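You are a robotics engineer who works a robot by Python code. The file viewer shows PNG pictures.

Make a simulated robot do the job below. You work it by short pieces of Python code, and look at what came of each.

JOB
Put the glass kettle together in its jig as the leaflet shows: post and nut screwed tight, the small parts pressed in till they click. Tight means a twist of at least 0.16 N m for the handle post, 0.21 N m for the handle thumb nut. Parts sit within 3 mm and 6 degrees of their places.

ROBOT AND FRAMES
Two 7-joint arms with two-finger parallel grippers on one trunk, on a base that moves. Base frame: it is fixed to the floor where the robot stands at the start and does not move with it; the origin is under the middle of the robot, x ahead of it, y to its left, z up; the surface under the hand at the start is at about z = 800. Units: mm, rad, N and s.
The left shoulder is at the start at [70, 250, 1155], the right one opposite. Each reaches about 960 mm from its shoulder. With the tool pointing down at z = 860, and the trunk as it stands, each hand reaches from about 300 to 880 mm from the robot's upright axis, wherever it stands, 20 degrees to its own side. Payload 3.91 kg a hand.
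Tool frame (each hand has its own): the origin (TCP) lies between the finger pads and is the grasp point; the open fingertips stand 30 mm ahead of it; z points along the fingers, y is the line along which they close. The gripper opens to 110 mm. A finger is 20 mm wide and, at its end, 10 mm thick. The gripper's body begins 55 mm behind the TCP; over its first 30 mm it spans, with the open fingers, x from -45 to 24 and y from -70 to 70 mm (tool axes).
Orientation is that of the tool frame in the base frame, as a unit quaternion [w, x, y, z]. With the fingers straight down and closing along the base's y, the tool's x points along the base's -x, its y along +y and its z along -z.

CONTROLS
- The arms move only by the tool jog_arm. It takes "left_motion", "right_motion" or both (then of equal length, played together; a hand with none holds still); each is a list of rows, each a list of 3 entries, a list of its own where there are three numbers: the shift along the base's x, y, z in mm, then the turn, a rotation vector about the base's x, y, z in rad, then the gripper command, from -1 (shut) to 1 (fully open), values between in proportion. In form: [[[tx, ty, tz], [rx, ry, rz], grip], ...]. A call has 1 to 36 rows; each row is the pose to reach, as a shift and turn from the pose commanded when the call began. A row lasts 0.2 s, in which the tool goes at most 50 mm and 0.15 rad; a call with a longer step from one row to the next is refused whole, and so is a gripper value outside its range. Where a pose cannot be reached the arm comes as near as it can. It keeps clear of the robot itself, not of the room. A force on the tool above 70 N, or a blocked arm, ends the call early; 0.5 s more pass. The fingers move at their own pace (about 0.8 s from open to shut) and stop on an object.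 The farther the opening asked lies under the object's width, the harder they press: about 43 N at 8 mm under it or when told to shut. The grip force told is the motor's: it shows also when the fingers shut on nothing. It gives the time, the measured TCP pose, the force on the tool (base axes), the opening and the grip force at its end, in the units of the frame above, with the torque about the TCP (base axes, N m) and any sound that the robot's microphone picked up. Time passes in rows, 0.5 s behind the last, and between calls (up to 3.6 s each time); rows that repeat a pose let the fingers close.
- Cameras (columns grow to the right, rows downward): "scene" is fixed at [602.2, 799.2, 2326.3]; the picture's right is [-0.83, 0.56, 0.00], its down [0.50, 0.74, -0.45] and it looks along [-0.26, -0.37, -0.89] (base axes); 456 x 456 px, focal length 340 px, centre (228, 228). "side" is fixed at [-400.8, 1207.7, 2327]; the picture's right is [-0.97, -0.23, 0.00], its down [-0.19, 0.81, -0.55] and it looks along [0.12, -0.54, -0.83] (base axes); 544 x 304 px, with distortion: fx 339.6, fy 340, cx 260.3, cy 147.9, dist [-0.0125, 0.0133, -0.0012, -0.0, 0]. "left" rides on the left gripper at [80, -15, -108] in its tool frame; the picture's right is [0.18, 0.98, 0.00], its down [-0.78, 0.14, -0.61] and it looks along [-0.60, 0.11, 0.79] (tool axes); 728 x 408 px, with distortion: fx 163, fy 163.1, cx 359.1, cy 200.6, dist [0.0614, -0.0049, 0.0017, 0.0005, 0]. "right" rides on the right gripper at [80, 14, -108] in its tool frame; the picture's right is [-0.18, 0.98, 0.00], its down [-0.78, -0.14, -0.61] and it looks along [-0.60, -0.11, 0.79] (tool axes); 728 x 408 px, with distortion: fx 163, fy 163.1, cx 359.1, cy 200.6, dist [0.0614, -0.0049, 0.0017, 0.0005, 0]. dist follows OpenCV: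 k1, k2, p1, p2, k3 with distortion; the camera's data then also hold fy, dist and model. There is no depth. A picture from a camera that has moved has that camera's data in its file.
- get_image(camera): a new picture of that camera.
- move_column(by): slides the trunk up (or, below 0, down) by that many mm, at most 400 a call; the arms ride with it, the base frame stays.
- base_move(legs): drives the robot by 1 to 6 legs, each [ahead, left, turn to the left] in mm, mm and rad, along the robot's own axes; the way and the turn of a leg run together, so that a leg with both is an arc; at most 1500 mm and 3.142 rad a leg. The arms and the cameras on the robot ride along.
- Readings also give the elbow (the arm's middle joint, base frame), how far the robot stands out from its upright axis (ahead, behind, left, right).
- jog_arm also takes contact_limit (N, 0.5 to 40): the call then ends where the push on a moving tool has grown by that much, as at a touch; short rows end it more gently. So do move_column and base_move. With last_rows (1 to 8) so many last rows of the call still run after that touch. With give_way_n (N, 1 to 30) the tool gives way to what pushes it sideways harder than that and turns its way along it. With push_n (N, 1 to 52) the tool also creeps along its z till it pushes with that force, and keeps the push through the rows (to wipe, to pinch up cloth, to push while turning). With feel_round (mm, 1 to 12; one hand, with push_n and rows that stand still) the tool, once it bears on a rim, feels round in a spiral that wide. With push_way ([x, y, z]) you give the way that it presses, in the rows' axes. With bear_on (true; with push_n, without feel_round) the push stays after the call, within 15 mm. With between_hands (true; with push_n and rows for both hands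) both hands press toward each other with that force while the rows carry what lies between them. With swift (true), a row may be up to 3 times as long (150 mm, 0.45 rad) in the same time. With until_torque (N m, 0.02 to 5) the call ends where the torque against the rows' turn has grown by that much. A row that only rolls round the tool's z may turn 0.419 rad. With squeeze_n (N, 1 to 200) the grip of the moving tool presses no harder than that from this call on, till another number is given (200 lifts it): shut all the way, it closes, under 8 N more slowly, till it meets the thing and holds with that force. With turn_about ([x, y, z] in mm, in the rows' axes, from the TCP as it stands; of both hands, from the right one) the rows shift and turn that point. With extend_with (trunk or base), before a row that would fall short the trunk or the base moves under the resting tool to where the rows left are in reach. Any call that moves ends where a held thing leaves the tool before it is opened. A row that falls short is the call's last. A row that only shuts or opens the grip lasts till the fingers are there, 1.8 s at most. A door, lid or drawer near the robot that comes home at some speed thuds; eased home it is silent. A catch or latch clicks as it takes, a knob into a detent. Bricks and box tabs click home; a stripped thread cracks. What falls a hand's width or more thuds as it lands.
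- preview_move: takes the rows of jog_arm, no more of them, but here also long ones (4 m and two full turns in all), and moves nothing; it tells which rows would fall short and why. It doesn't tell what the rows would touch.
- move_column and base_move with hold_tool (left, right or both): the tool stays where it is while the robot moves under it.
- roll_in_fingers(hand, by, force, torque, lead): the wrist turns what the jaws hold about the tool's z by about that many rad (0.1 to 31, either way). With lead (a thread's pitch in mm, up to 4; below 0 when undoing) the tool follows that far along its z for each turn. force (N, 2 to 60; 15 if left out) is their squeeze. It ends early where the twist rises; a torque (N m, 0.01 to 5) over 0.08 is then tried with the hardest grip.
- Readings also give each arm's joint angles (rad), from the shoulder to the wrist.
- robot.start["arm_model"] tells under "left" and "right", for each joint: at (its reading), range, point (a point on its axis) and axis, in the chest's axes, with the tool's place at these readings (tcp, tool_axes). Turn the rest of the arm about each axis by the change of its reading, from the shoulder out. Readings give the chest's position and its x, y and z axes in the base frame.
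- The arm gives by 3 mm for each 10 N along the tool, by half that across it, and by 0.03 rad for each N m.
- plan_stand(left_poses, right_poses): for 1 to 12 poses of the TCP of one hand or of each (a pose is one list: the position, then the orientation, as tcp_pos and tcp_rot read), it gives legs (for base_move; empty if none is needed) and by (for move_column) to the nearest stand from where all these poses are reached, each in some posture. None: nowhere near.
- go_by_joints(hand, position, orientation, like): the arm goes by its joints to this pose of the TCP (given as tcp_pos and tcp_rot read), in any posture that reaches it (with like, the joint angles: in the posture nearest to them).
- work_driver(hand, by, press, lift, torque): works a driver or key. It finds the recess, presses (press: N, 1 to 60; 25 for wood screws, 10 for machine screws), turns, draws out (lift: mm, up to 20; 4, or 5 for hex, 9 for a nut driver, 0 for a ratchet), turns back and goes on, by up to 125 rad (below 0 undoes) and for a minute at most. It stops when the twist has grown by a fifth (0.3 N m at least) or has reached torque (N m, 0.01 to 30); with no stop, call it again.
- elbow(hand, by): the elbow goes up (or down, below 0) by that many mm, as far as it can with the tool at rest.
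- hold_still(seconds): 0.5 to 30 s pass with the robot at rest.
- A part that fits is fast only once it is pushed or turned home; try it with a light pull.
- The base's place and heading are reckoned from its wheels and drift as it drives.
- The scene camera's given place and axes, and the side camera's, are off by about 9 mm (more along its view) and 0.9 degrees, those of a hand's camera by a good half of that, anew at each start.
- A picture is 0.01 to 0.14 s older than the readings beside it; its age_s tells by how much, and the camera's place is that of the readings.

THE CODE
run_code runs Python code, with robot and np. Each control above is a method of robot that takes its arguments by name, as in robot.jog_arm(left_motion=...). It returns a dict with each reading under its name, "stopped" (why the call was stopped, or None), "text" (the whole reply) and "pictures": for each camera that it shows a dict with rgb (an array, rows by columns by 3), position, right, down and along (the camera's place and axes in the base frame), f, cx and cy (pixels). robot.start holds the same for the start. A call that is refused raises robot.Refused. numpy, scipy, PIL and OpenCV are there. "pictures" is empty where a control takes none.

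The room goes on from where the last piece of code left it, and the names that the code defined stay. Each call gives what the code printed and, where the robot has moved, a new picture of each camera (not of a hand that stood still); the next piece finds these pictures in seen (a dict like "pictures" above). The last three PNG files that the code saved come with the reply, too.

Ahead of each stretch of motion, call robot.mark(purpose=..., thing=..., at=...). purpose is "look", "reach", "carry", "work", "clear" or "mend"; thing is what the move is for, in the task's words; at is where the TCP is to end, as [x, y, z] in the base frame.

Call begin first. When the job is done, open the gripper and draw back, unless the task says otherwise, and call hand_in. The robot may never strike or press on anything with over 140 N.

Request:
begin()

```text
The code runs in /workdir/runs/start0.
t: 0.0
left_tcp_pos: [363.3, 512.0, 1110.5]
left_tcp_rot: [0.0, 0.0, 1.0, -0.001]
left_contact_force: [-0.2, 0.2, -0.1]
left_moment: [0.03, 0.02, -0.01]
left_grip_width: 109.9
left_grip_force: 0.1
left_joint angles: [-0.894, 1.475, 1.381, 2.107, 1.777, -2.014, 0.49]
left_elbow: [56.3, 649.9, 1138.9]
right_tcp_pos: [496.8, 57.6, 1143.5]
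right_tcp_rot: [0.0, 0.001, 1.0, -0.001]
right_contact_force: [-0.1, -1.2, -0.6]
right_moment: [0.0, 0.0, -0.05]
right_grip_width: 110.2
right_grip_force: 0.0
right_joint angles: [1.602, 0.115, -1.129, 1.648, 1.641, -2.011, 1.555]
right_elbow: [468.1, -278.4, 1171.4]
trunk travel left (down, up): [-590.0, 350.0]
robot x, y, heading: [-2.4, 2.5, -0.0]
stands out: [548.0, 290.0, 722.0, 345.0]
chest position: [3.7, 1.5, 1153.4]
chest axes: [[1.0, 0.0, -0.0031], [0.0, 1.0, -0.002], [0.0031, 0.002, 1.0]]
at 0 s; pictures: scene, right, left, side
```

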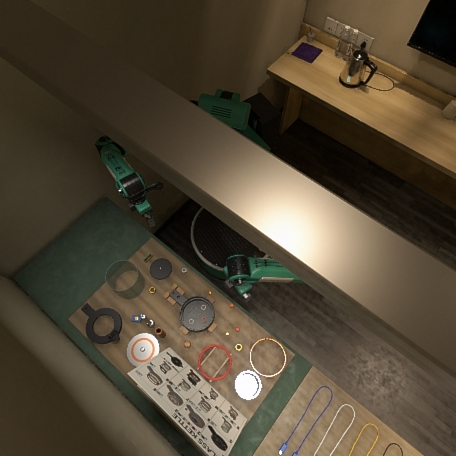

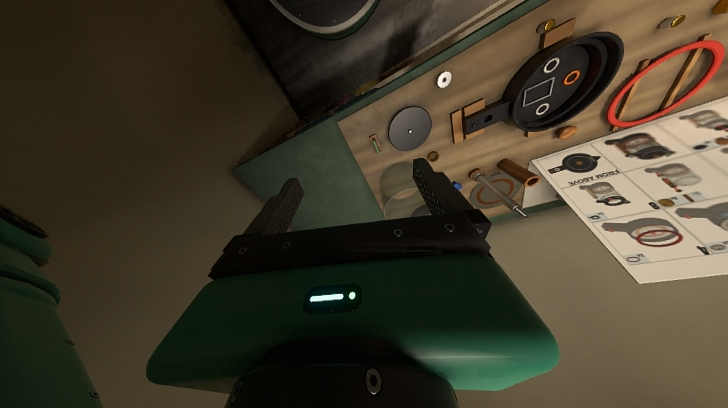

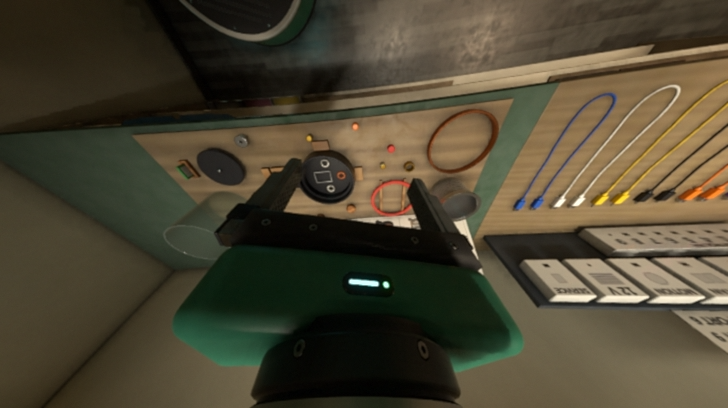

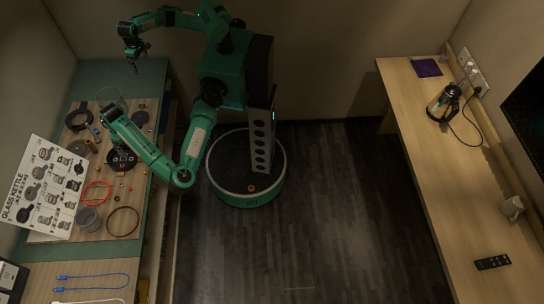

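```python
import cv2, numpy as np
from PIL import Image
print(robot.start.keys())
P=robot.start['pictures']
for k,v in P.items():
    print(k,{a:(b if a!='rgb' else b.shape) for a,b in v.items()})
def crop(img,box,s,name):
    im=Image.fromarray(img).crop(box); im=im.resize((int(im.width*s),int(im.height*s)),Image.LANCZOS); im.save(name); return im
crop(P['scene']['rgb'],(60,220,320,456),5,'a.png')
crop(P['side']['rgb'],(0,70,190,260),6,'b.png')
crop(P['right']['rgb'],(330,0,728,300),4,'c.png')
print(robot.start['arm_model'])
```

```text
dict_keys(['stopped', 'text', 't', 'left_tcp_pos', 'left_tcp_rot', 'left_contact_force', 'left_moment', 'left_grip_width', 'left_grip_force', 'left_joint angles', 'left_elbow', 'right_tcp_pos', 'right_tcp_rot', 'right_contact_force', 'right_moment', 'right_grip_width', 'right_grip_force', 'right_joint angles', 'right_elbow', 'trunk travel left (down, up)', 'robot x, y, heading', 'stands out', 'chest position', 'chest axes', 'pictures', 'arm_model'])
scene {'position': array([ 602.2,  799.2, 2326.3]), 'right': array([-0.8259,  0.5638,  0.    ]), 'down': array([ 0.5026,  0.7362, -0.4532]), 'along': array([-0.2555, -0.3743, -0.8914]), 'f': 340.4, 'cx': 228.0, 'cy': 228.0, 'age_s': 0.07, 'rgb': (456, 456, 3)}
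right {'position': array([ 416.4,   71. , 1249.3]), 'right': array([ 0.1805,  0.9836, -0.0016]), 'down': array([ 0.7754, -0.1413,  0.6155]), 'along': array([ 0.6051, -0.1124, -0.7882]), 'f': 163.0, 'cx': 359.1, 'cy': 200.6, 'fy': 163.1, 'dist': array([ 0.0614, -0.0049,  0.0017,  0.0005,  0.    ]), 'model': 'radial', 'age_s': 0.055, 'rgb': (408, 728, 3)}
left {'position': array([ 282.8,  498.5, 1218.8]), 'right': array([-0.1772,  0.9842, -0.001 ]), 'down': array([0.7768, 0.1405, 0.6139]), 'along': array([ 0.6044,  0.108 , -0.7893]), 'f': 163.0, 'cx': 359.1, 'cy': 200.6, 'fy': 163.1, 'dist': array([ 0.0614, -0.0049,  0.0017,  0.0005,  0.    ]), 'model': 'radial', 'age_s': 0.053, 'rgb': (408, 728, 3)}
side {'position': array([-400.8, 1207.7, 2327. ]), 'right': array([-0.9744, -0.225 ,  0.    ]), 'down': array([-0.1874,  0.8116, -0.5533]), 'along': array([ 0.1245, -0.5391, -0.833 ]), 'f': 339.6, 'cx': 260.3, 'cy': 147.9, 'fy': 340.0, 'dist': array([-0.0125,  0.0133, -0.0012, -0.    ,  0.    ]), 'model': 'radial', 'age_s': 0.094, 'rgb': (304, 544, 3)}
{'left': {'at': [-0.89413, 1.47515, 1.38108, 2.10644, 1.77622, -2.01446, 0.49131], 'range': [[-1.15192, 2.96706], [-0.40143, 2.56563], [-2.56563, 2.56563], [0.03491, 2.51327], [-2.86234, 2.86234], [-2.00713, 2.00713], [-3.00197, 3.00197]], 'point': [[66.5, 172.0, 0.9], [66.5, 247.6, 1.0], [57.6, 367.1, -5.9], [54.4, 647.7, -12.8], [156.0, 615.1, 42.2], [355.7, 507.3, 150.9], [356.0, 507.5, 95.9]], 'axis': [[0.0, -1.0, -0.002], [0.6286, 0.0016, -0.7777], [0.0742, -0.9956, 0.0579], [0.4714, -0.0162, -0.8818], [-0.7936, 0.4284, -0.4321], [-0.4728, -0.8812, -0.0052], [-0.0053, -0.0031, 1.0]], 'slides': [False, False, False, False, False, False, False], 'tcp': [356.7, 507.9, -39.1], 'tool_axes': [[-1.0, 0.0012, -0.0053], [0.0012, 1.0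, 0.0031], [0.0053, 0.0031, -1.0]]}, 'right': {'at': [1.60291, 0.11449, -1.12888, 1.64759, 1.64009, -2.01097, 1.55526], 'range': [[-1.15192, 2.96706], [-0.40143, 2.56563], [-2.56563, 2.56563], [0.03491, 2.51327], [-2.86234, 2.86234], [-2.00713, 2.00713], [-3.00197, 3.00197]], 'point': [[66.5, -176.8, 0.2], [66.5, -252.4, 0.0], [185.6, -266.1, 4.2], [465.4, -280.1, 22.6], [486.7, -174.1, 74.7], [489.7, 53.1, 182.6], [490.0, 53.3, 127.6]], 'axis': [[0.0, -1.0, -0.002], [0.0351, 0.002, -0.9994], [0.9928, -0.1143, 0.0347], [-0.0806, -0.4267, 0.9008], [0.0118, 0.9032, 0.429], [0.9999, -0.0156, 0.0052], [0.0053, 0.003, -1.0]], 'slides': [False, False, False, False, False, False, False], 'tcp': [490.7, 53.7, -7.4], 'tool_axes': [[-1.0, 0.0, -0.0053], [0.0, 1.0, 0.003], [0.0053, 0.003, -1.0]]}}
at 0 s; pictures: a.png, b.png, c.png
```

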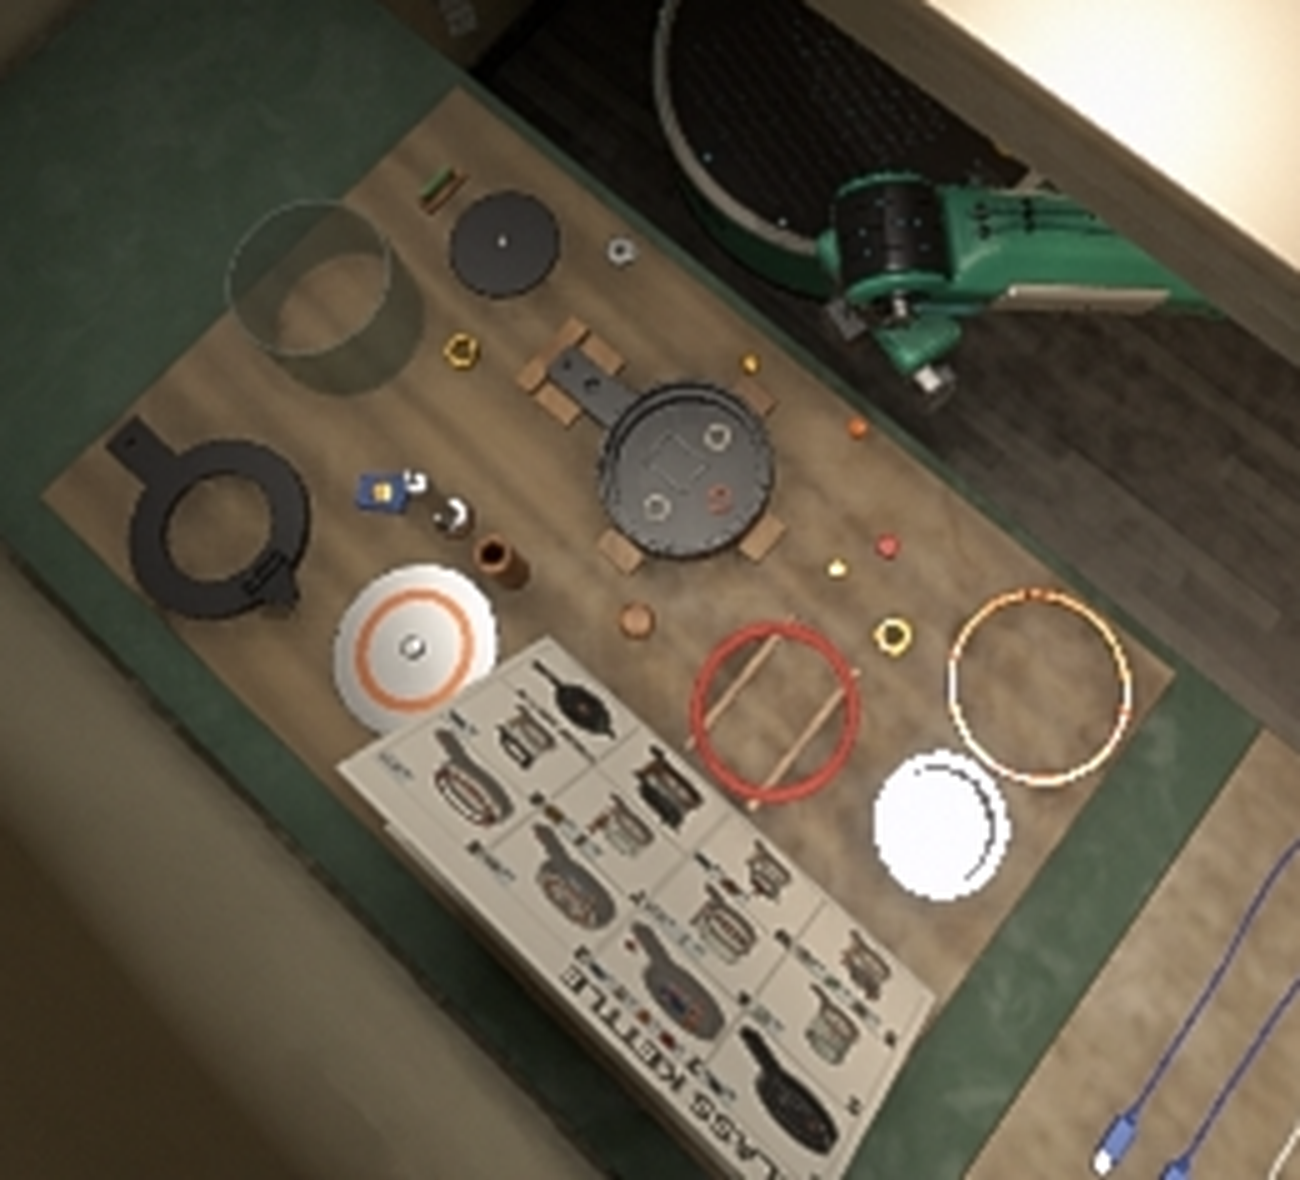

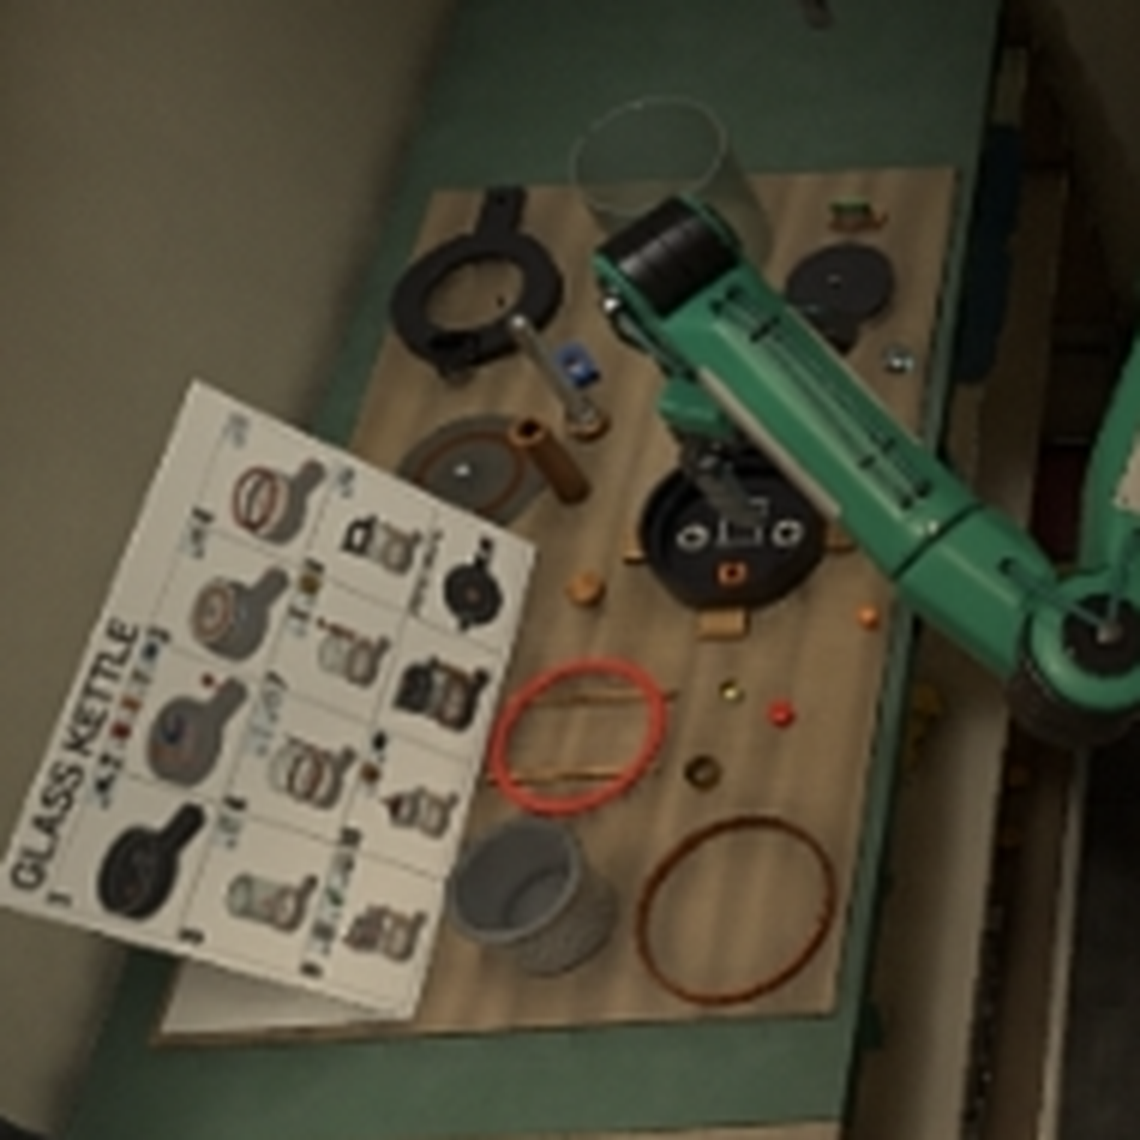

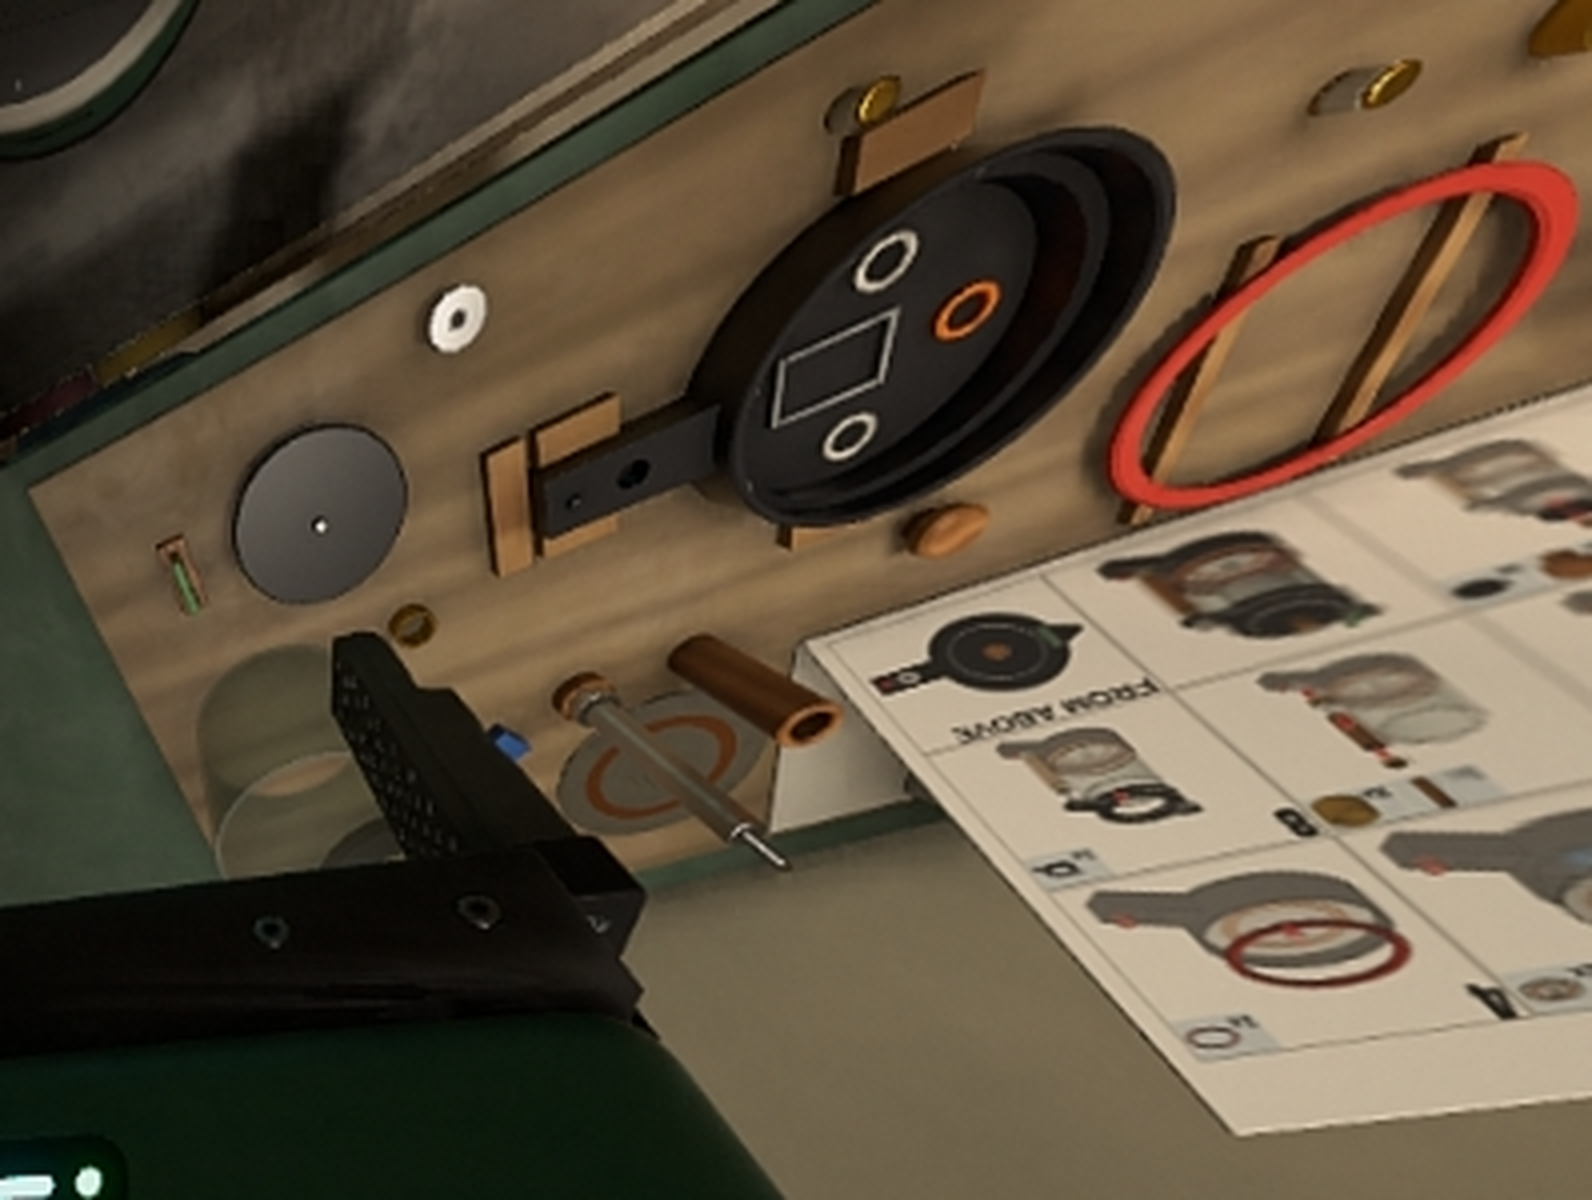

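```python
from scipy.spatial.transform import Rotation as Rot
from PIL import ImageDraw
def camR(c):
    R=np.array([c['right'],c['down'],c['along']],float)
    u,s,vt=np.linalg.svd(R); return u@vt
def camK(c):
    return np.array([[c['f'],0,c['cx']],[0,c.get('fy',c['f']),c['cy']],[0,0,1.]]), np.array(c.get('dist',np.zeros(5)),float)
def proj(c,X):
    X=np.asarray(X,float); sh=X.shape[:-1]
    Y=(X.reshape(-1,3)-c['position'])@camR(c).T
    K,d=camK(c)
    x=Y[:,0]/Y[:,2]; y=Y[:,1]/Y[:,2]; r2=x*x+y*y
    k=1+d[0]*r2+d[1]*r2**2+d[4]*r2**3
    xd=x*k+2*d[2]*x*y+d[3]*(r2+2*x*x); yd=y*k+d[2]*(r2+2*y*y)+2*d[3]*x*y
    uv=np.stack([K[0,0]*xd+K[0,2],K[1,1]*yd+K[1,2]],-1)
    uv[(Y[:,2]<=1)|(r2>9)]=-1e4
    return uv.reshape(sh+(2,))
def ray(c,uv):
    K,d=camK(c)
    uv=np.asarray(uv,float).reshape(-1,1,2)
    n=cv2.undistortPointsIter(uv,K,d,None,None,(cv2.TERM_CRITERIA_COUNT|cv2.TERM_CRITERIA_EPS,100,1e-10)).reshape(-1,2)
    v=np.c_[n,np.ones(len(n))]@camR(c)
    v/=np.linalg.norm(v,axis=1)[:,None]
    return v if len(v)>1 else v[0]
def onz(c,uv,z):
    v=ray(c,uv); t=(z-c['position'][2])/v[...,2]
    return c['position']+v*np.asarray(t)[...,None]
def tri(obs):
    A=np.zeros((3,3));b=np.zeros(3)
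    for c,uv in obs:
        v=ray(c,uv);M=np.eye(3)-np.outer(v,v);A+=M;b+=M@c['position']
    X=np.linalg.solve(A,b)
    return X,[np.round(proj(c,X)-uv,1) for c,uv in obs]
def topdown(c,x0,x1,y0,y1,z,s,grid=50,name=None,gain=1.0,gamma=1.0):
    # picture: up=+x, left=+y
    xs=np.arange(x1,x0,-1/s); ys=np.arange(y1,y0,-1/s)
    X=np.stack(np.broadcast_arrays(xs[:,None],ys[None,:],z),-1)
    uv=proj(c,X).astype(np.float32)
    im=cv2.remap(np.asarray(c['rgb'],np.float32),uv[...,0],uv[...,1],cv2.INTER_CUBIC)
    im=(np.clip(im*gain/255,0,1)**gamma*255).astype(np.uint8)
    I=Image.fromarray(im);d=ImageDraw.Draw(I,'RGBA')
    if grid:
        for x in np.arange(np.ceil(x0/grid)*grid,x1,grid):
            d.line([(0,(x1-x)*s),(I.width,(x1-x)*s)],fill=(0,255,255,60));d.text((2,(x1-x)*s),str(int(x)),fill=(255,255,0))
        for y in np.arange(np.ceil(y0/grid)*grid,y1,grid):
            d.line([((y1-y)*s,0),((y1-y)*s,I.height)],fill=(0,255,255,60));d.text(((y1-y)*s+2,2),str(int(y)),fill=(255,255,0))
    if name:I.save(name)
    return I
def grab(cam,n=6):
    acc=[]
    for i in range(n):
        r=robot.get_image(camera=cam); c=r['pictures'][cam]; acc.append(c['rgb'].astype(np.float32))
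    c=dict(c); c['rgb']=np.mean(acc,0); c['std']=float(np.std(acc,0).mean()); c['r']={k:v for k,v in r.items() if k!='pictures'}
    return c
S0=grab('scene');D0=grab('side');L0=grab('left');R0=grab('right')
print(S0['std'],D0['std'],L0['std'],R0['std'],S0['r'])
topdown(S0,200,950,-100,900,800,1.4,name='a.png',gamma=.8)
topdown(D0,200,950,-100,900,800,1.4,name='b.png',gamma=.8)
topdown(L0,200,950,-100,900,800,1.4,name='c.png',gamma=.8)
```

```text
0.6624100208282471 0.6615813374519348 3.2444908618927 2.7130279541015625 {'stopped': None, 'text': 'taken', 'taken': ''}
at 0 s; pictures: a.png, b.png, c.png
```

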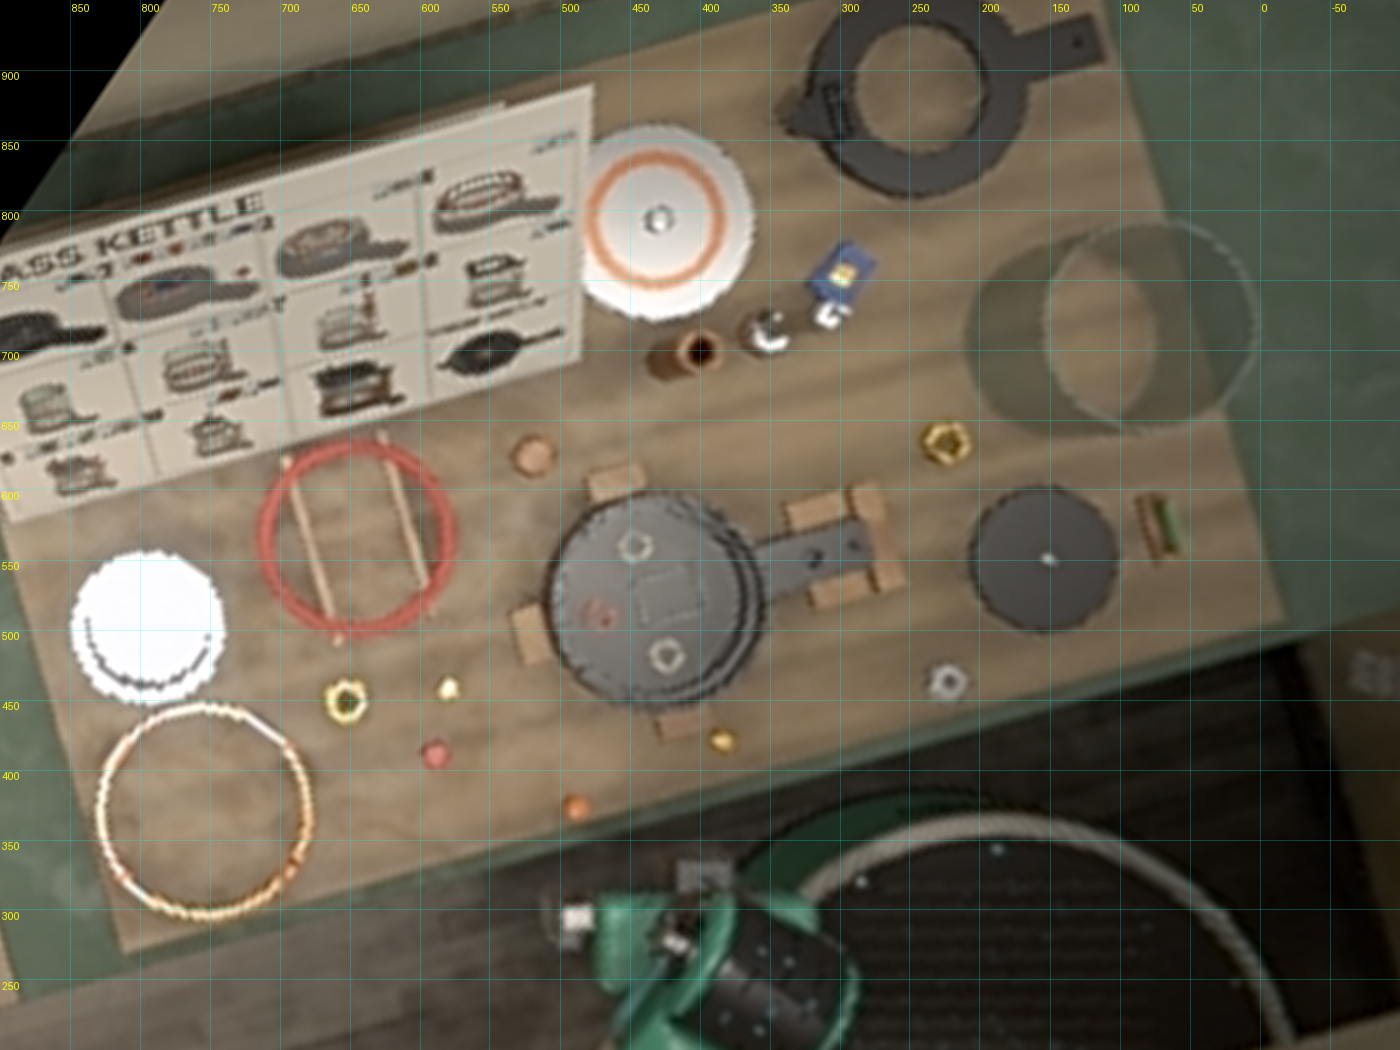

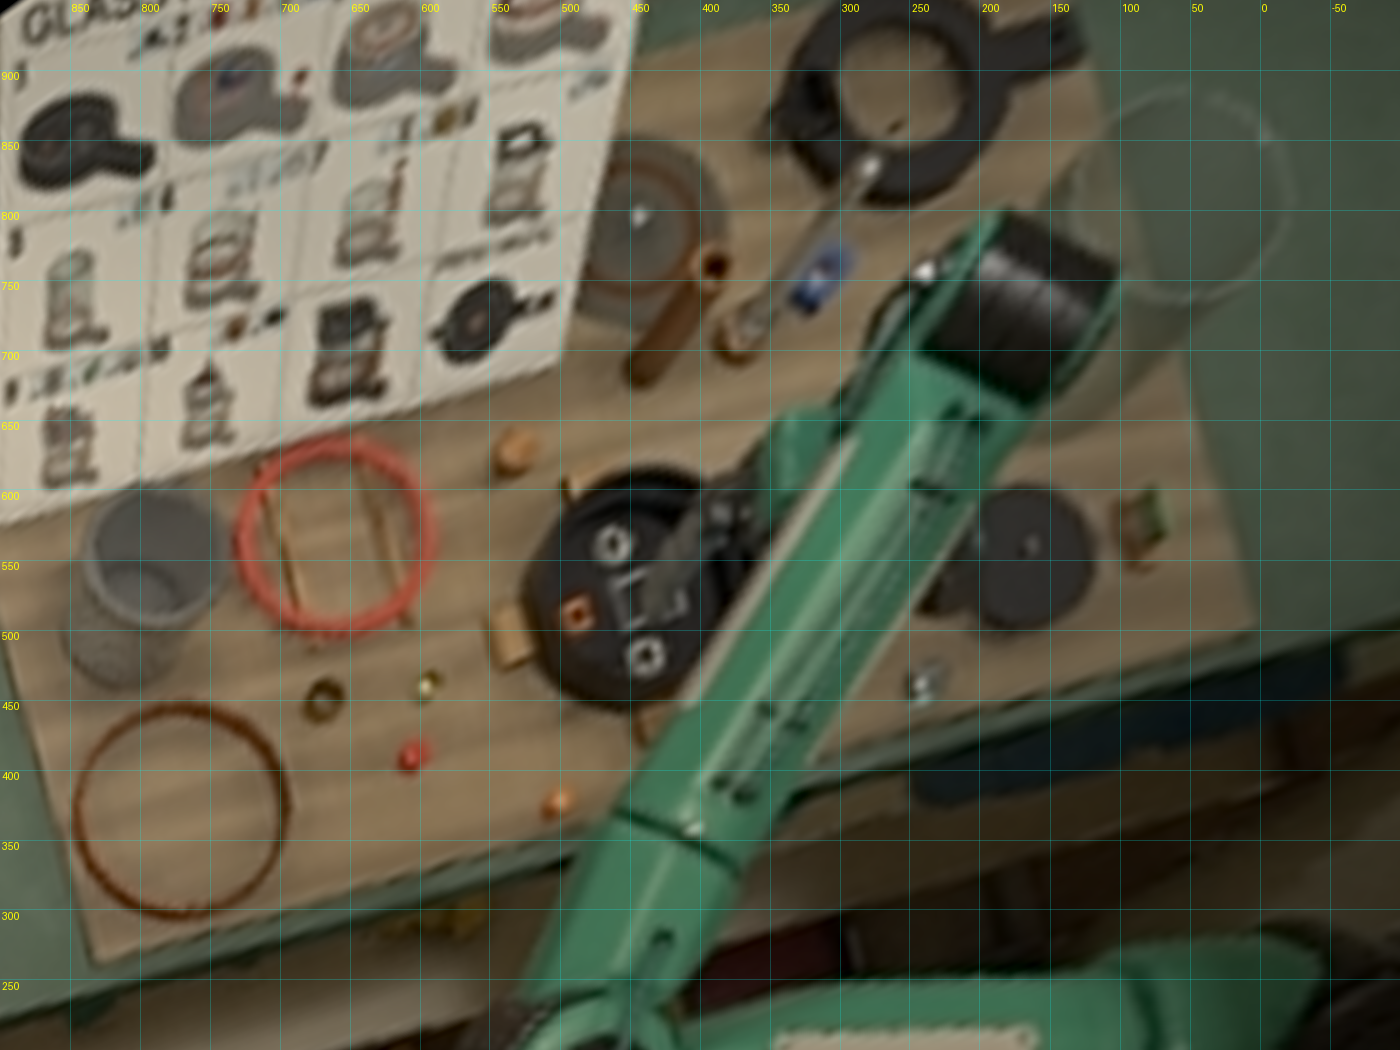

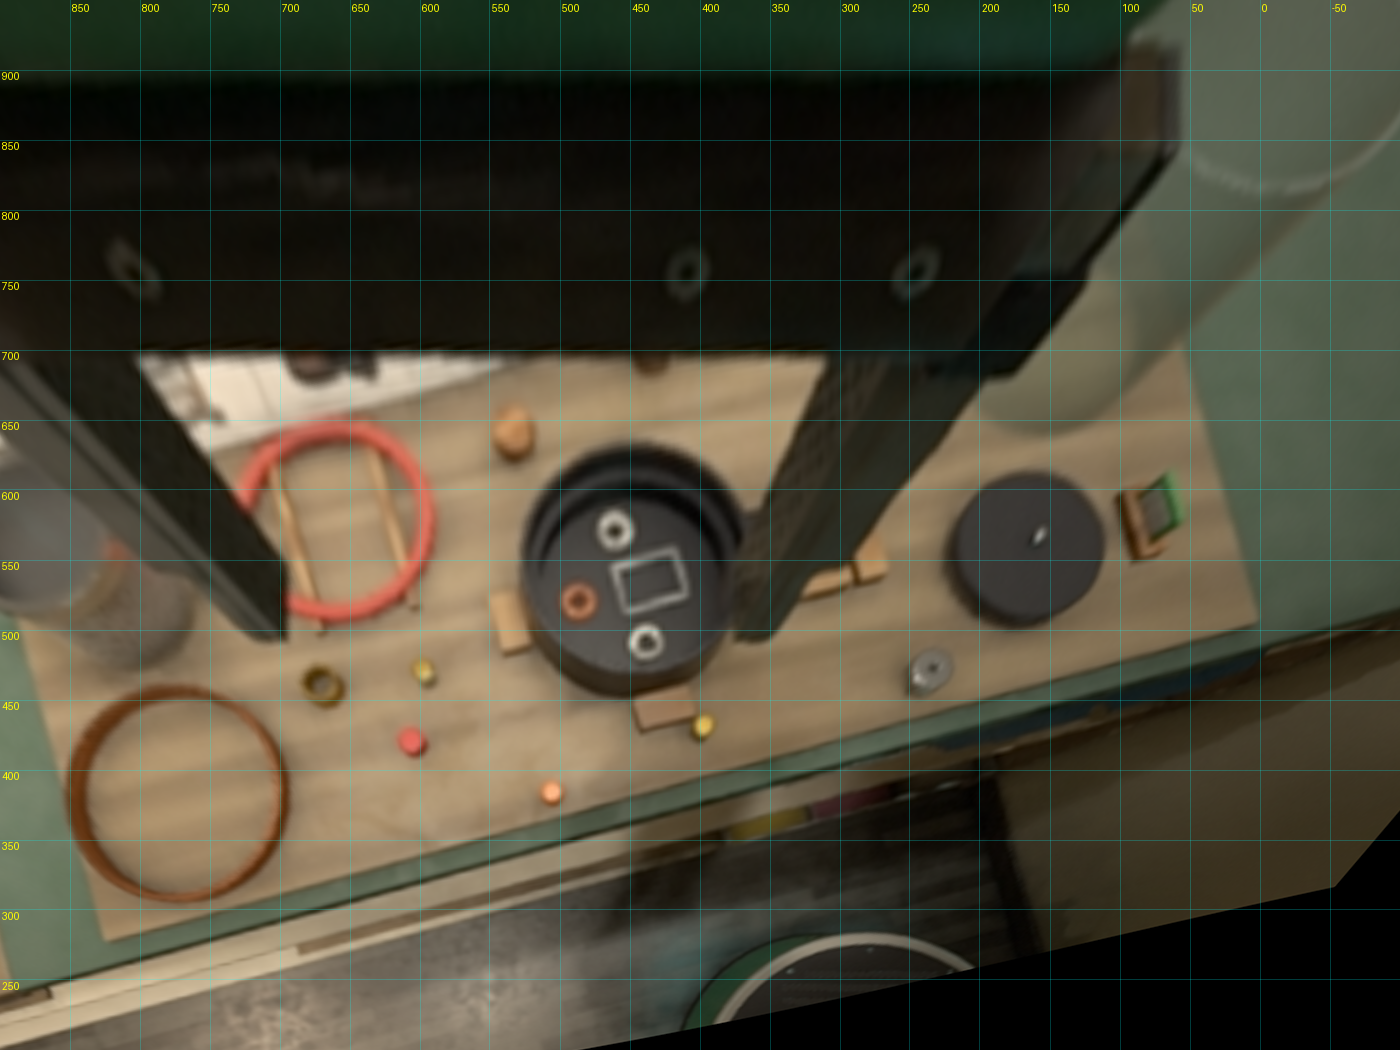

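```python
BR=tri([(S0,(170,347.2)),(D0,(89.5,161)),(R0,(531.5,159.5))]);print(BR)
TR=tri([(S0,(127.4,373.2)),(D0,(32.3,133.3)),(R0,(639.2,284))]);print(TR)
BL=tri([(S0,(246.8,419.4)),(D0,(69.2,239.7))]);print(BL)
BR,TR,BL=BR[0],TR[0],BL[0]
print(np.linalg.norm(BR-TR),np.linalg.norm(BR-BL))
def planeview(c,O,ex,ey,w0,w1,h0,h1,s,name=None,gain=1.,gamma=1.):
    us=np.arange(w0,w1,1/s);vs=np.arange(h1,h0,-1/s)
    X=O+us[None,:,None]*ex+vs[:,None,None]*ey
    uv=proj(c,X).astype(np.float32)
    im=cv2.remap(np.asarray(c['rgb'],np.float32),uv[...,0],uv[...,1],cv2.INTER_CUBIC)
    I=Image.fromarray((np.clip(im*gain/255,0,1)**gamma*255).astype(np.uint8))
    if name:I.save(name)
    return I
lex=(BR-BL);lex[2]=0;lex/=np.linalg.norm(lex);ley=TR-BR;ley-=lex*(ley@lex);ley/=np.linalg.norm(ley);print(lex,ley)
R0=grab('right',16)
planeview(R0,BR,lex,ley,-440,20,-20,310,3.2,'a.png',gain=1.2)
planeview(D0,BR,lex,ley,-440,20,-20,310,3.2,'b.png',gain=1.2)
topdown(R0,200,950,-100,900,800,1.6,name='c.png',gamma=.8)
```

```text
(array([692.99055306, 496.72878494, 802.45719168]), [array([0.3, 1.5]), array([-0.7, -1.5]), array([-0.5, -2.8])])
(array([ 841.27241463,  538.16880781, 1062.44970603]), [array([-0.2,  1.3]), array([-0.7, -2.1]), array([-0.1, -5.2])])
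(array([579.34082667, 900.27950931, 778.64014771]), [array([0.4, 1.7]), array([ 1.1, -1. ])])
302.1603770967992 419.92463495174763
[ 0.27107952 -0.96255696  0.        ] [0.49046306 0.13812636 0.86044587]
at 0 s; pictures: a.png, b.png, c.png
```

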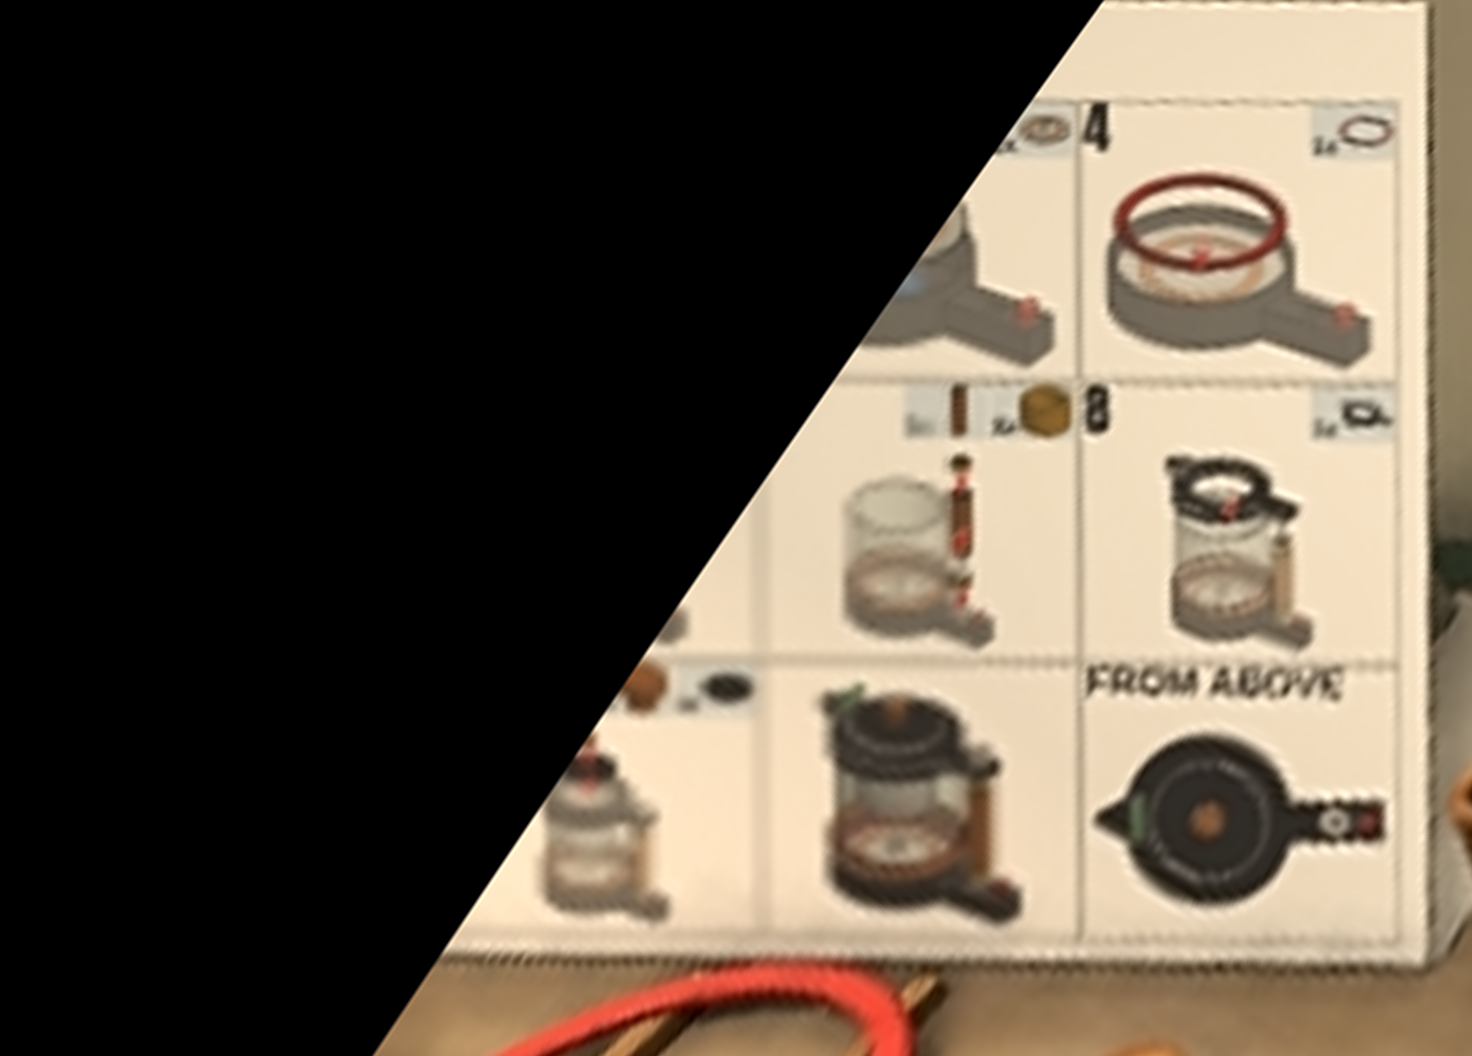

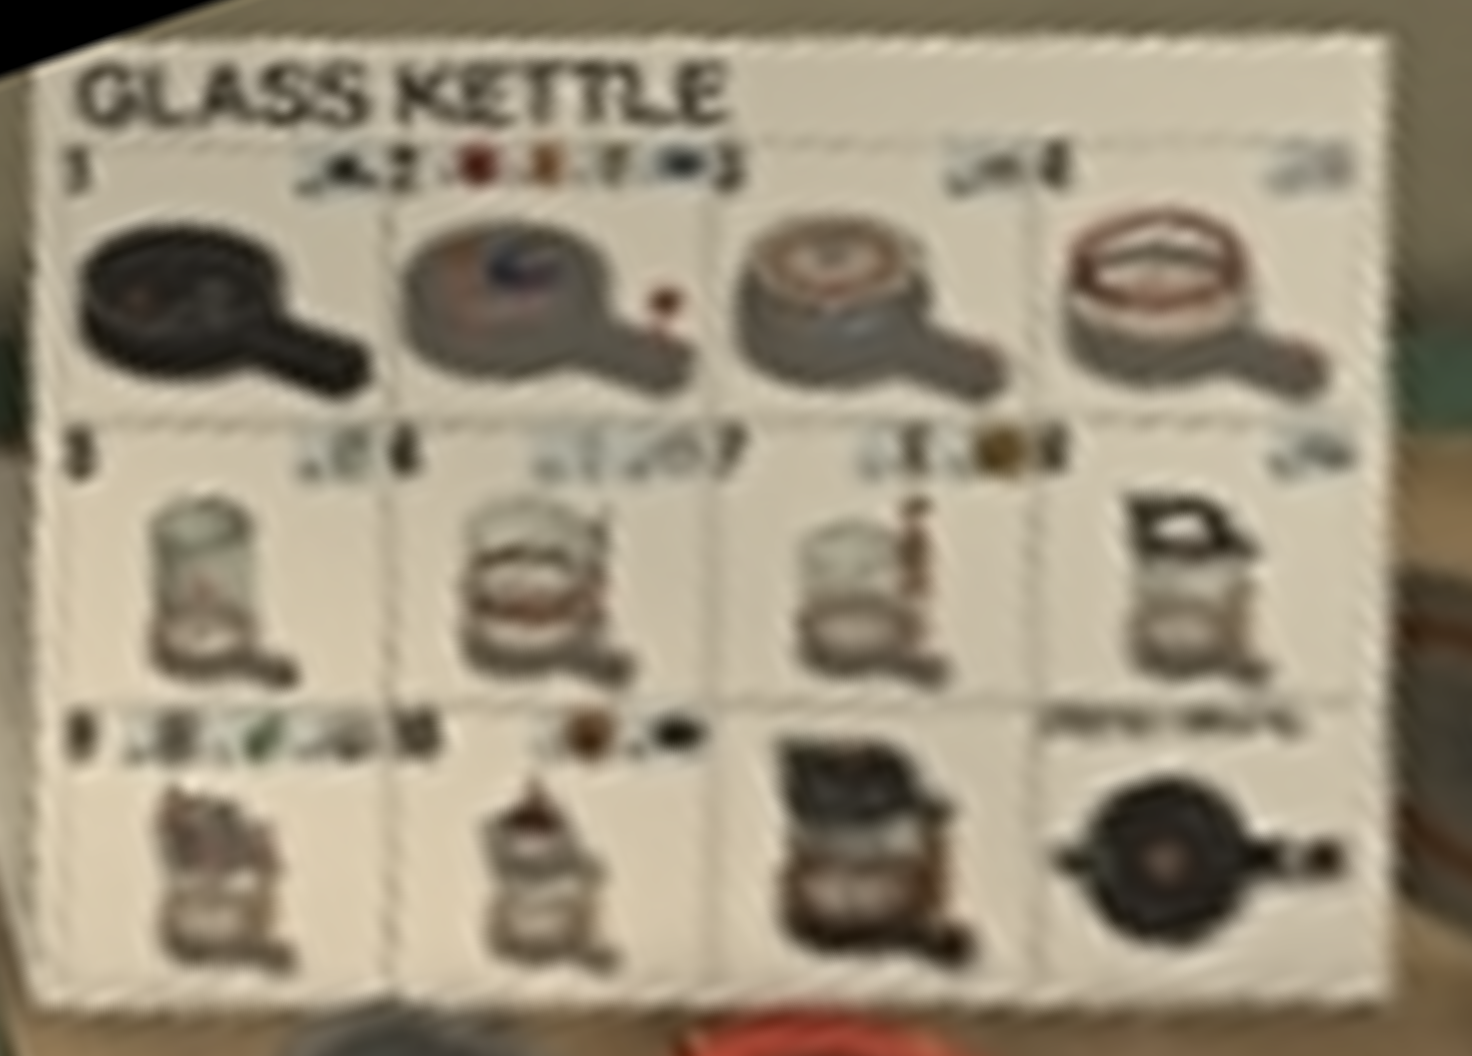

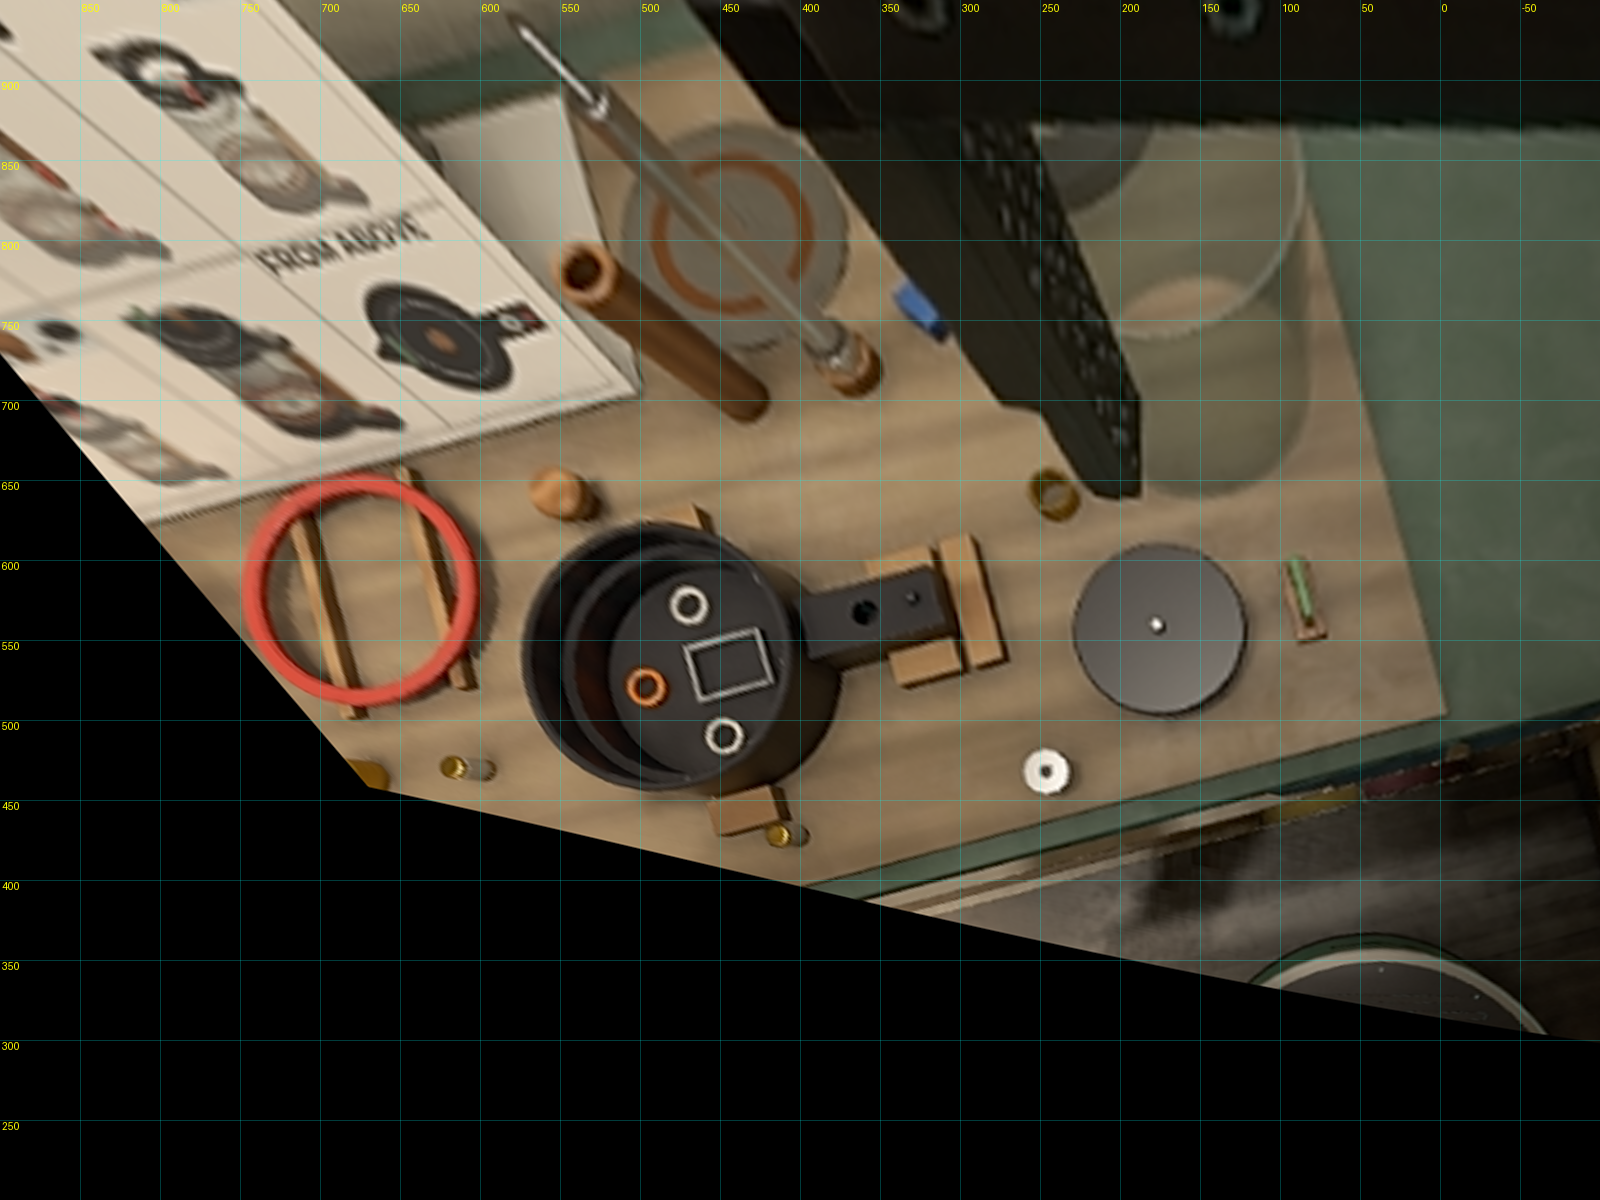

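```python
topdown(D0,-500,700,-400,1100,0,0.9,grid=100,name='a.png',gamma=.55)
topdown(R0,-500,700,-400,1100,0,0.9,grid=100,name='b.png',gamma=.55)
AM=robot.start['arm_model']
for h in AM:
    p=np.array(AM[h]['point']);print(h,[round(np.linalg.norm(p[i+1]-p[i]),1) for i in range(6)],np.linalg.norm(p[3]-p[1]),np.linalg.norm(p[5]-p[3]),np.linalg.norm(np.array(AM[h]['tcp'])-p[5]))
print(robot.start['text'])
```

```text
left [np.float64(75.6), np.float64(120.0), np.float64(280.7), np.float64(120.0), np.float64(251.6), np.float64(55.0)] 400.5207360424676 370.5287303300515 190.00357891366153
right [np.float64(75.6), np.float64(120.0), np.float64(280.8), np.float64(120.0), np.float64(251.5), np.float64(55.0)] 400.4987640430367 370.4223670352535 190.00357891366153
t: 0.0
left_tcp_pos: [363.3, 512.0, 1110.5]
left_tcp_rot: [0.0, 0.0, 1.0, -0.001]
left_contact_force: [-0.2, 0.2, -0.1]
left_moment: [0.03, 0.02, -0.01]
left_grip_width: 109.9
left_grip_force: 0.1
left_joint angles: [-0.894, 1.475, 1.381, 2.107, 1.777, -2.014, 0.49]
left_elbow: [56.3, 649.9, 1138.9]
right_tcp_pos: [496.8, 57.6, 1143.5]
right_tcp_rot: [0.0, 0.001, 1.0, -0.001]
right_contact_force: [-0.1, -1.2, -0.6]
right_moment: [0.0, 0.0, -0.05]
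right_grip_width: 110.2
right_grip_force: 0.0
right_joint angles: [1.602, 0.115, -1.129, 1.648, 1.641, -2.011, 1.555]
right_elbow: [468.1, -278.4, 1171.4]
trunk travel left (down, up): [-590.0, 350.0]
robot x, y, heading: [-2.4, 2.5, -0.0]
stands out: [548.0, 290.0, 722.0, 345.0]
chest position: [3.7, 1.5, 1153.4]
chest axes: [[1.0, 0.0, -0.0031], [0.0, 1.0, -0.002], [0.0031, 0.002, 1.0]]
at 0 s; pictures: a.png, b.png
```

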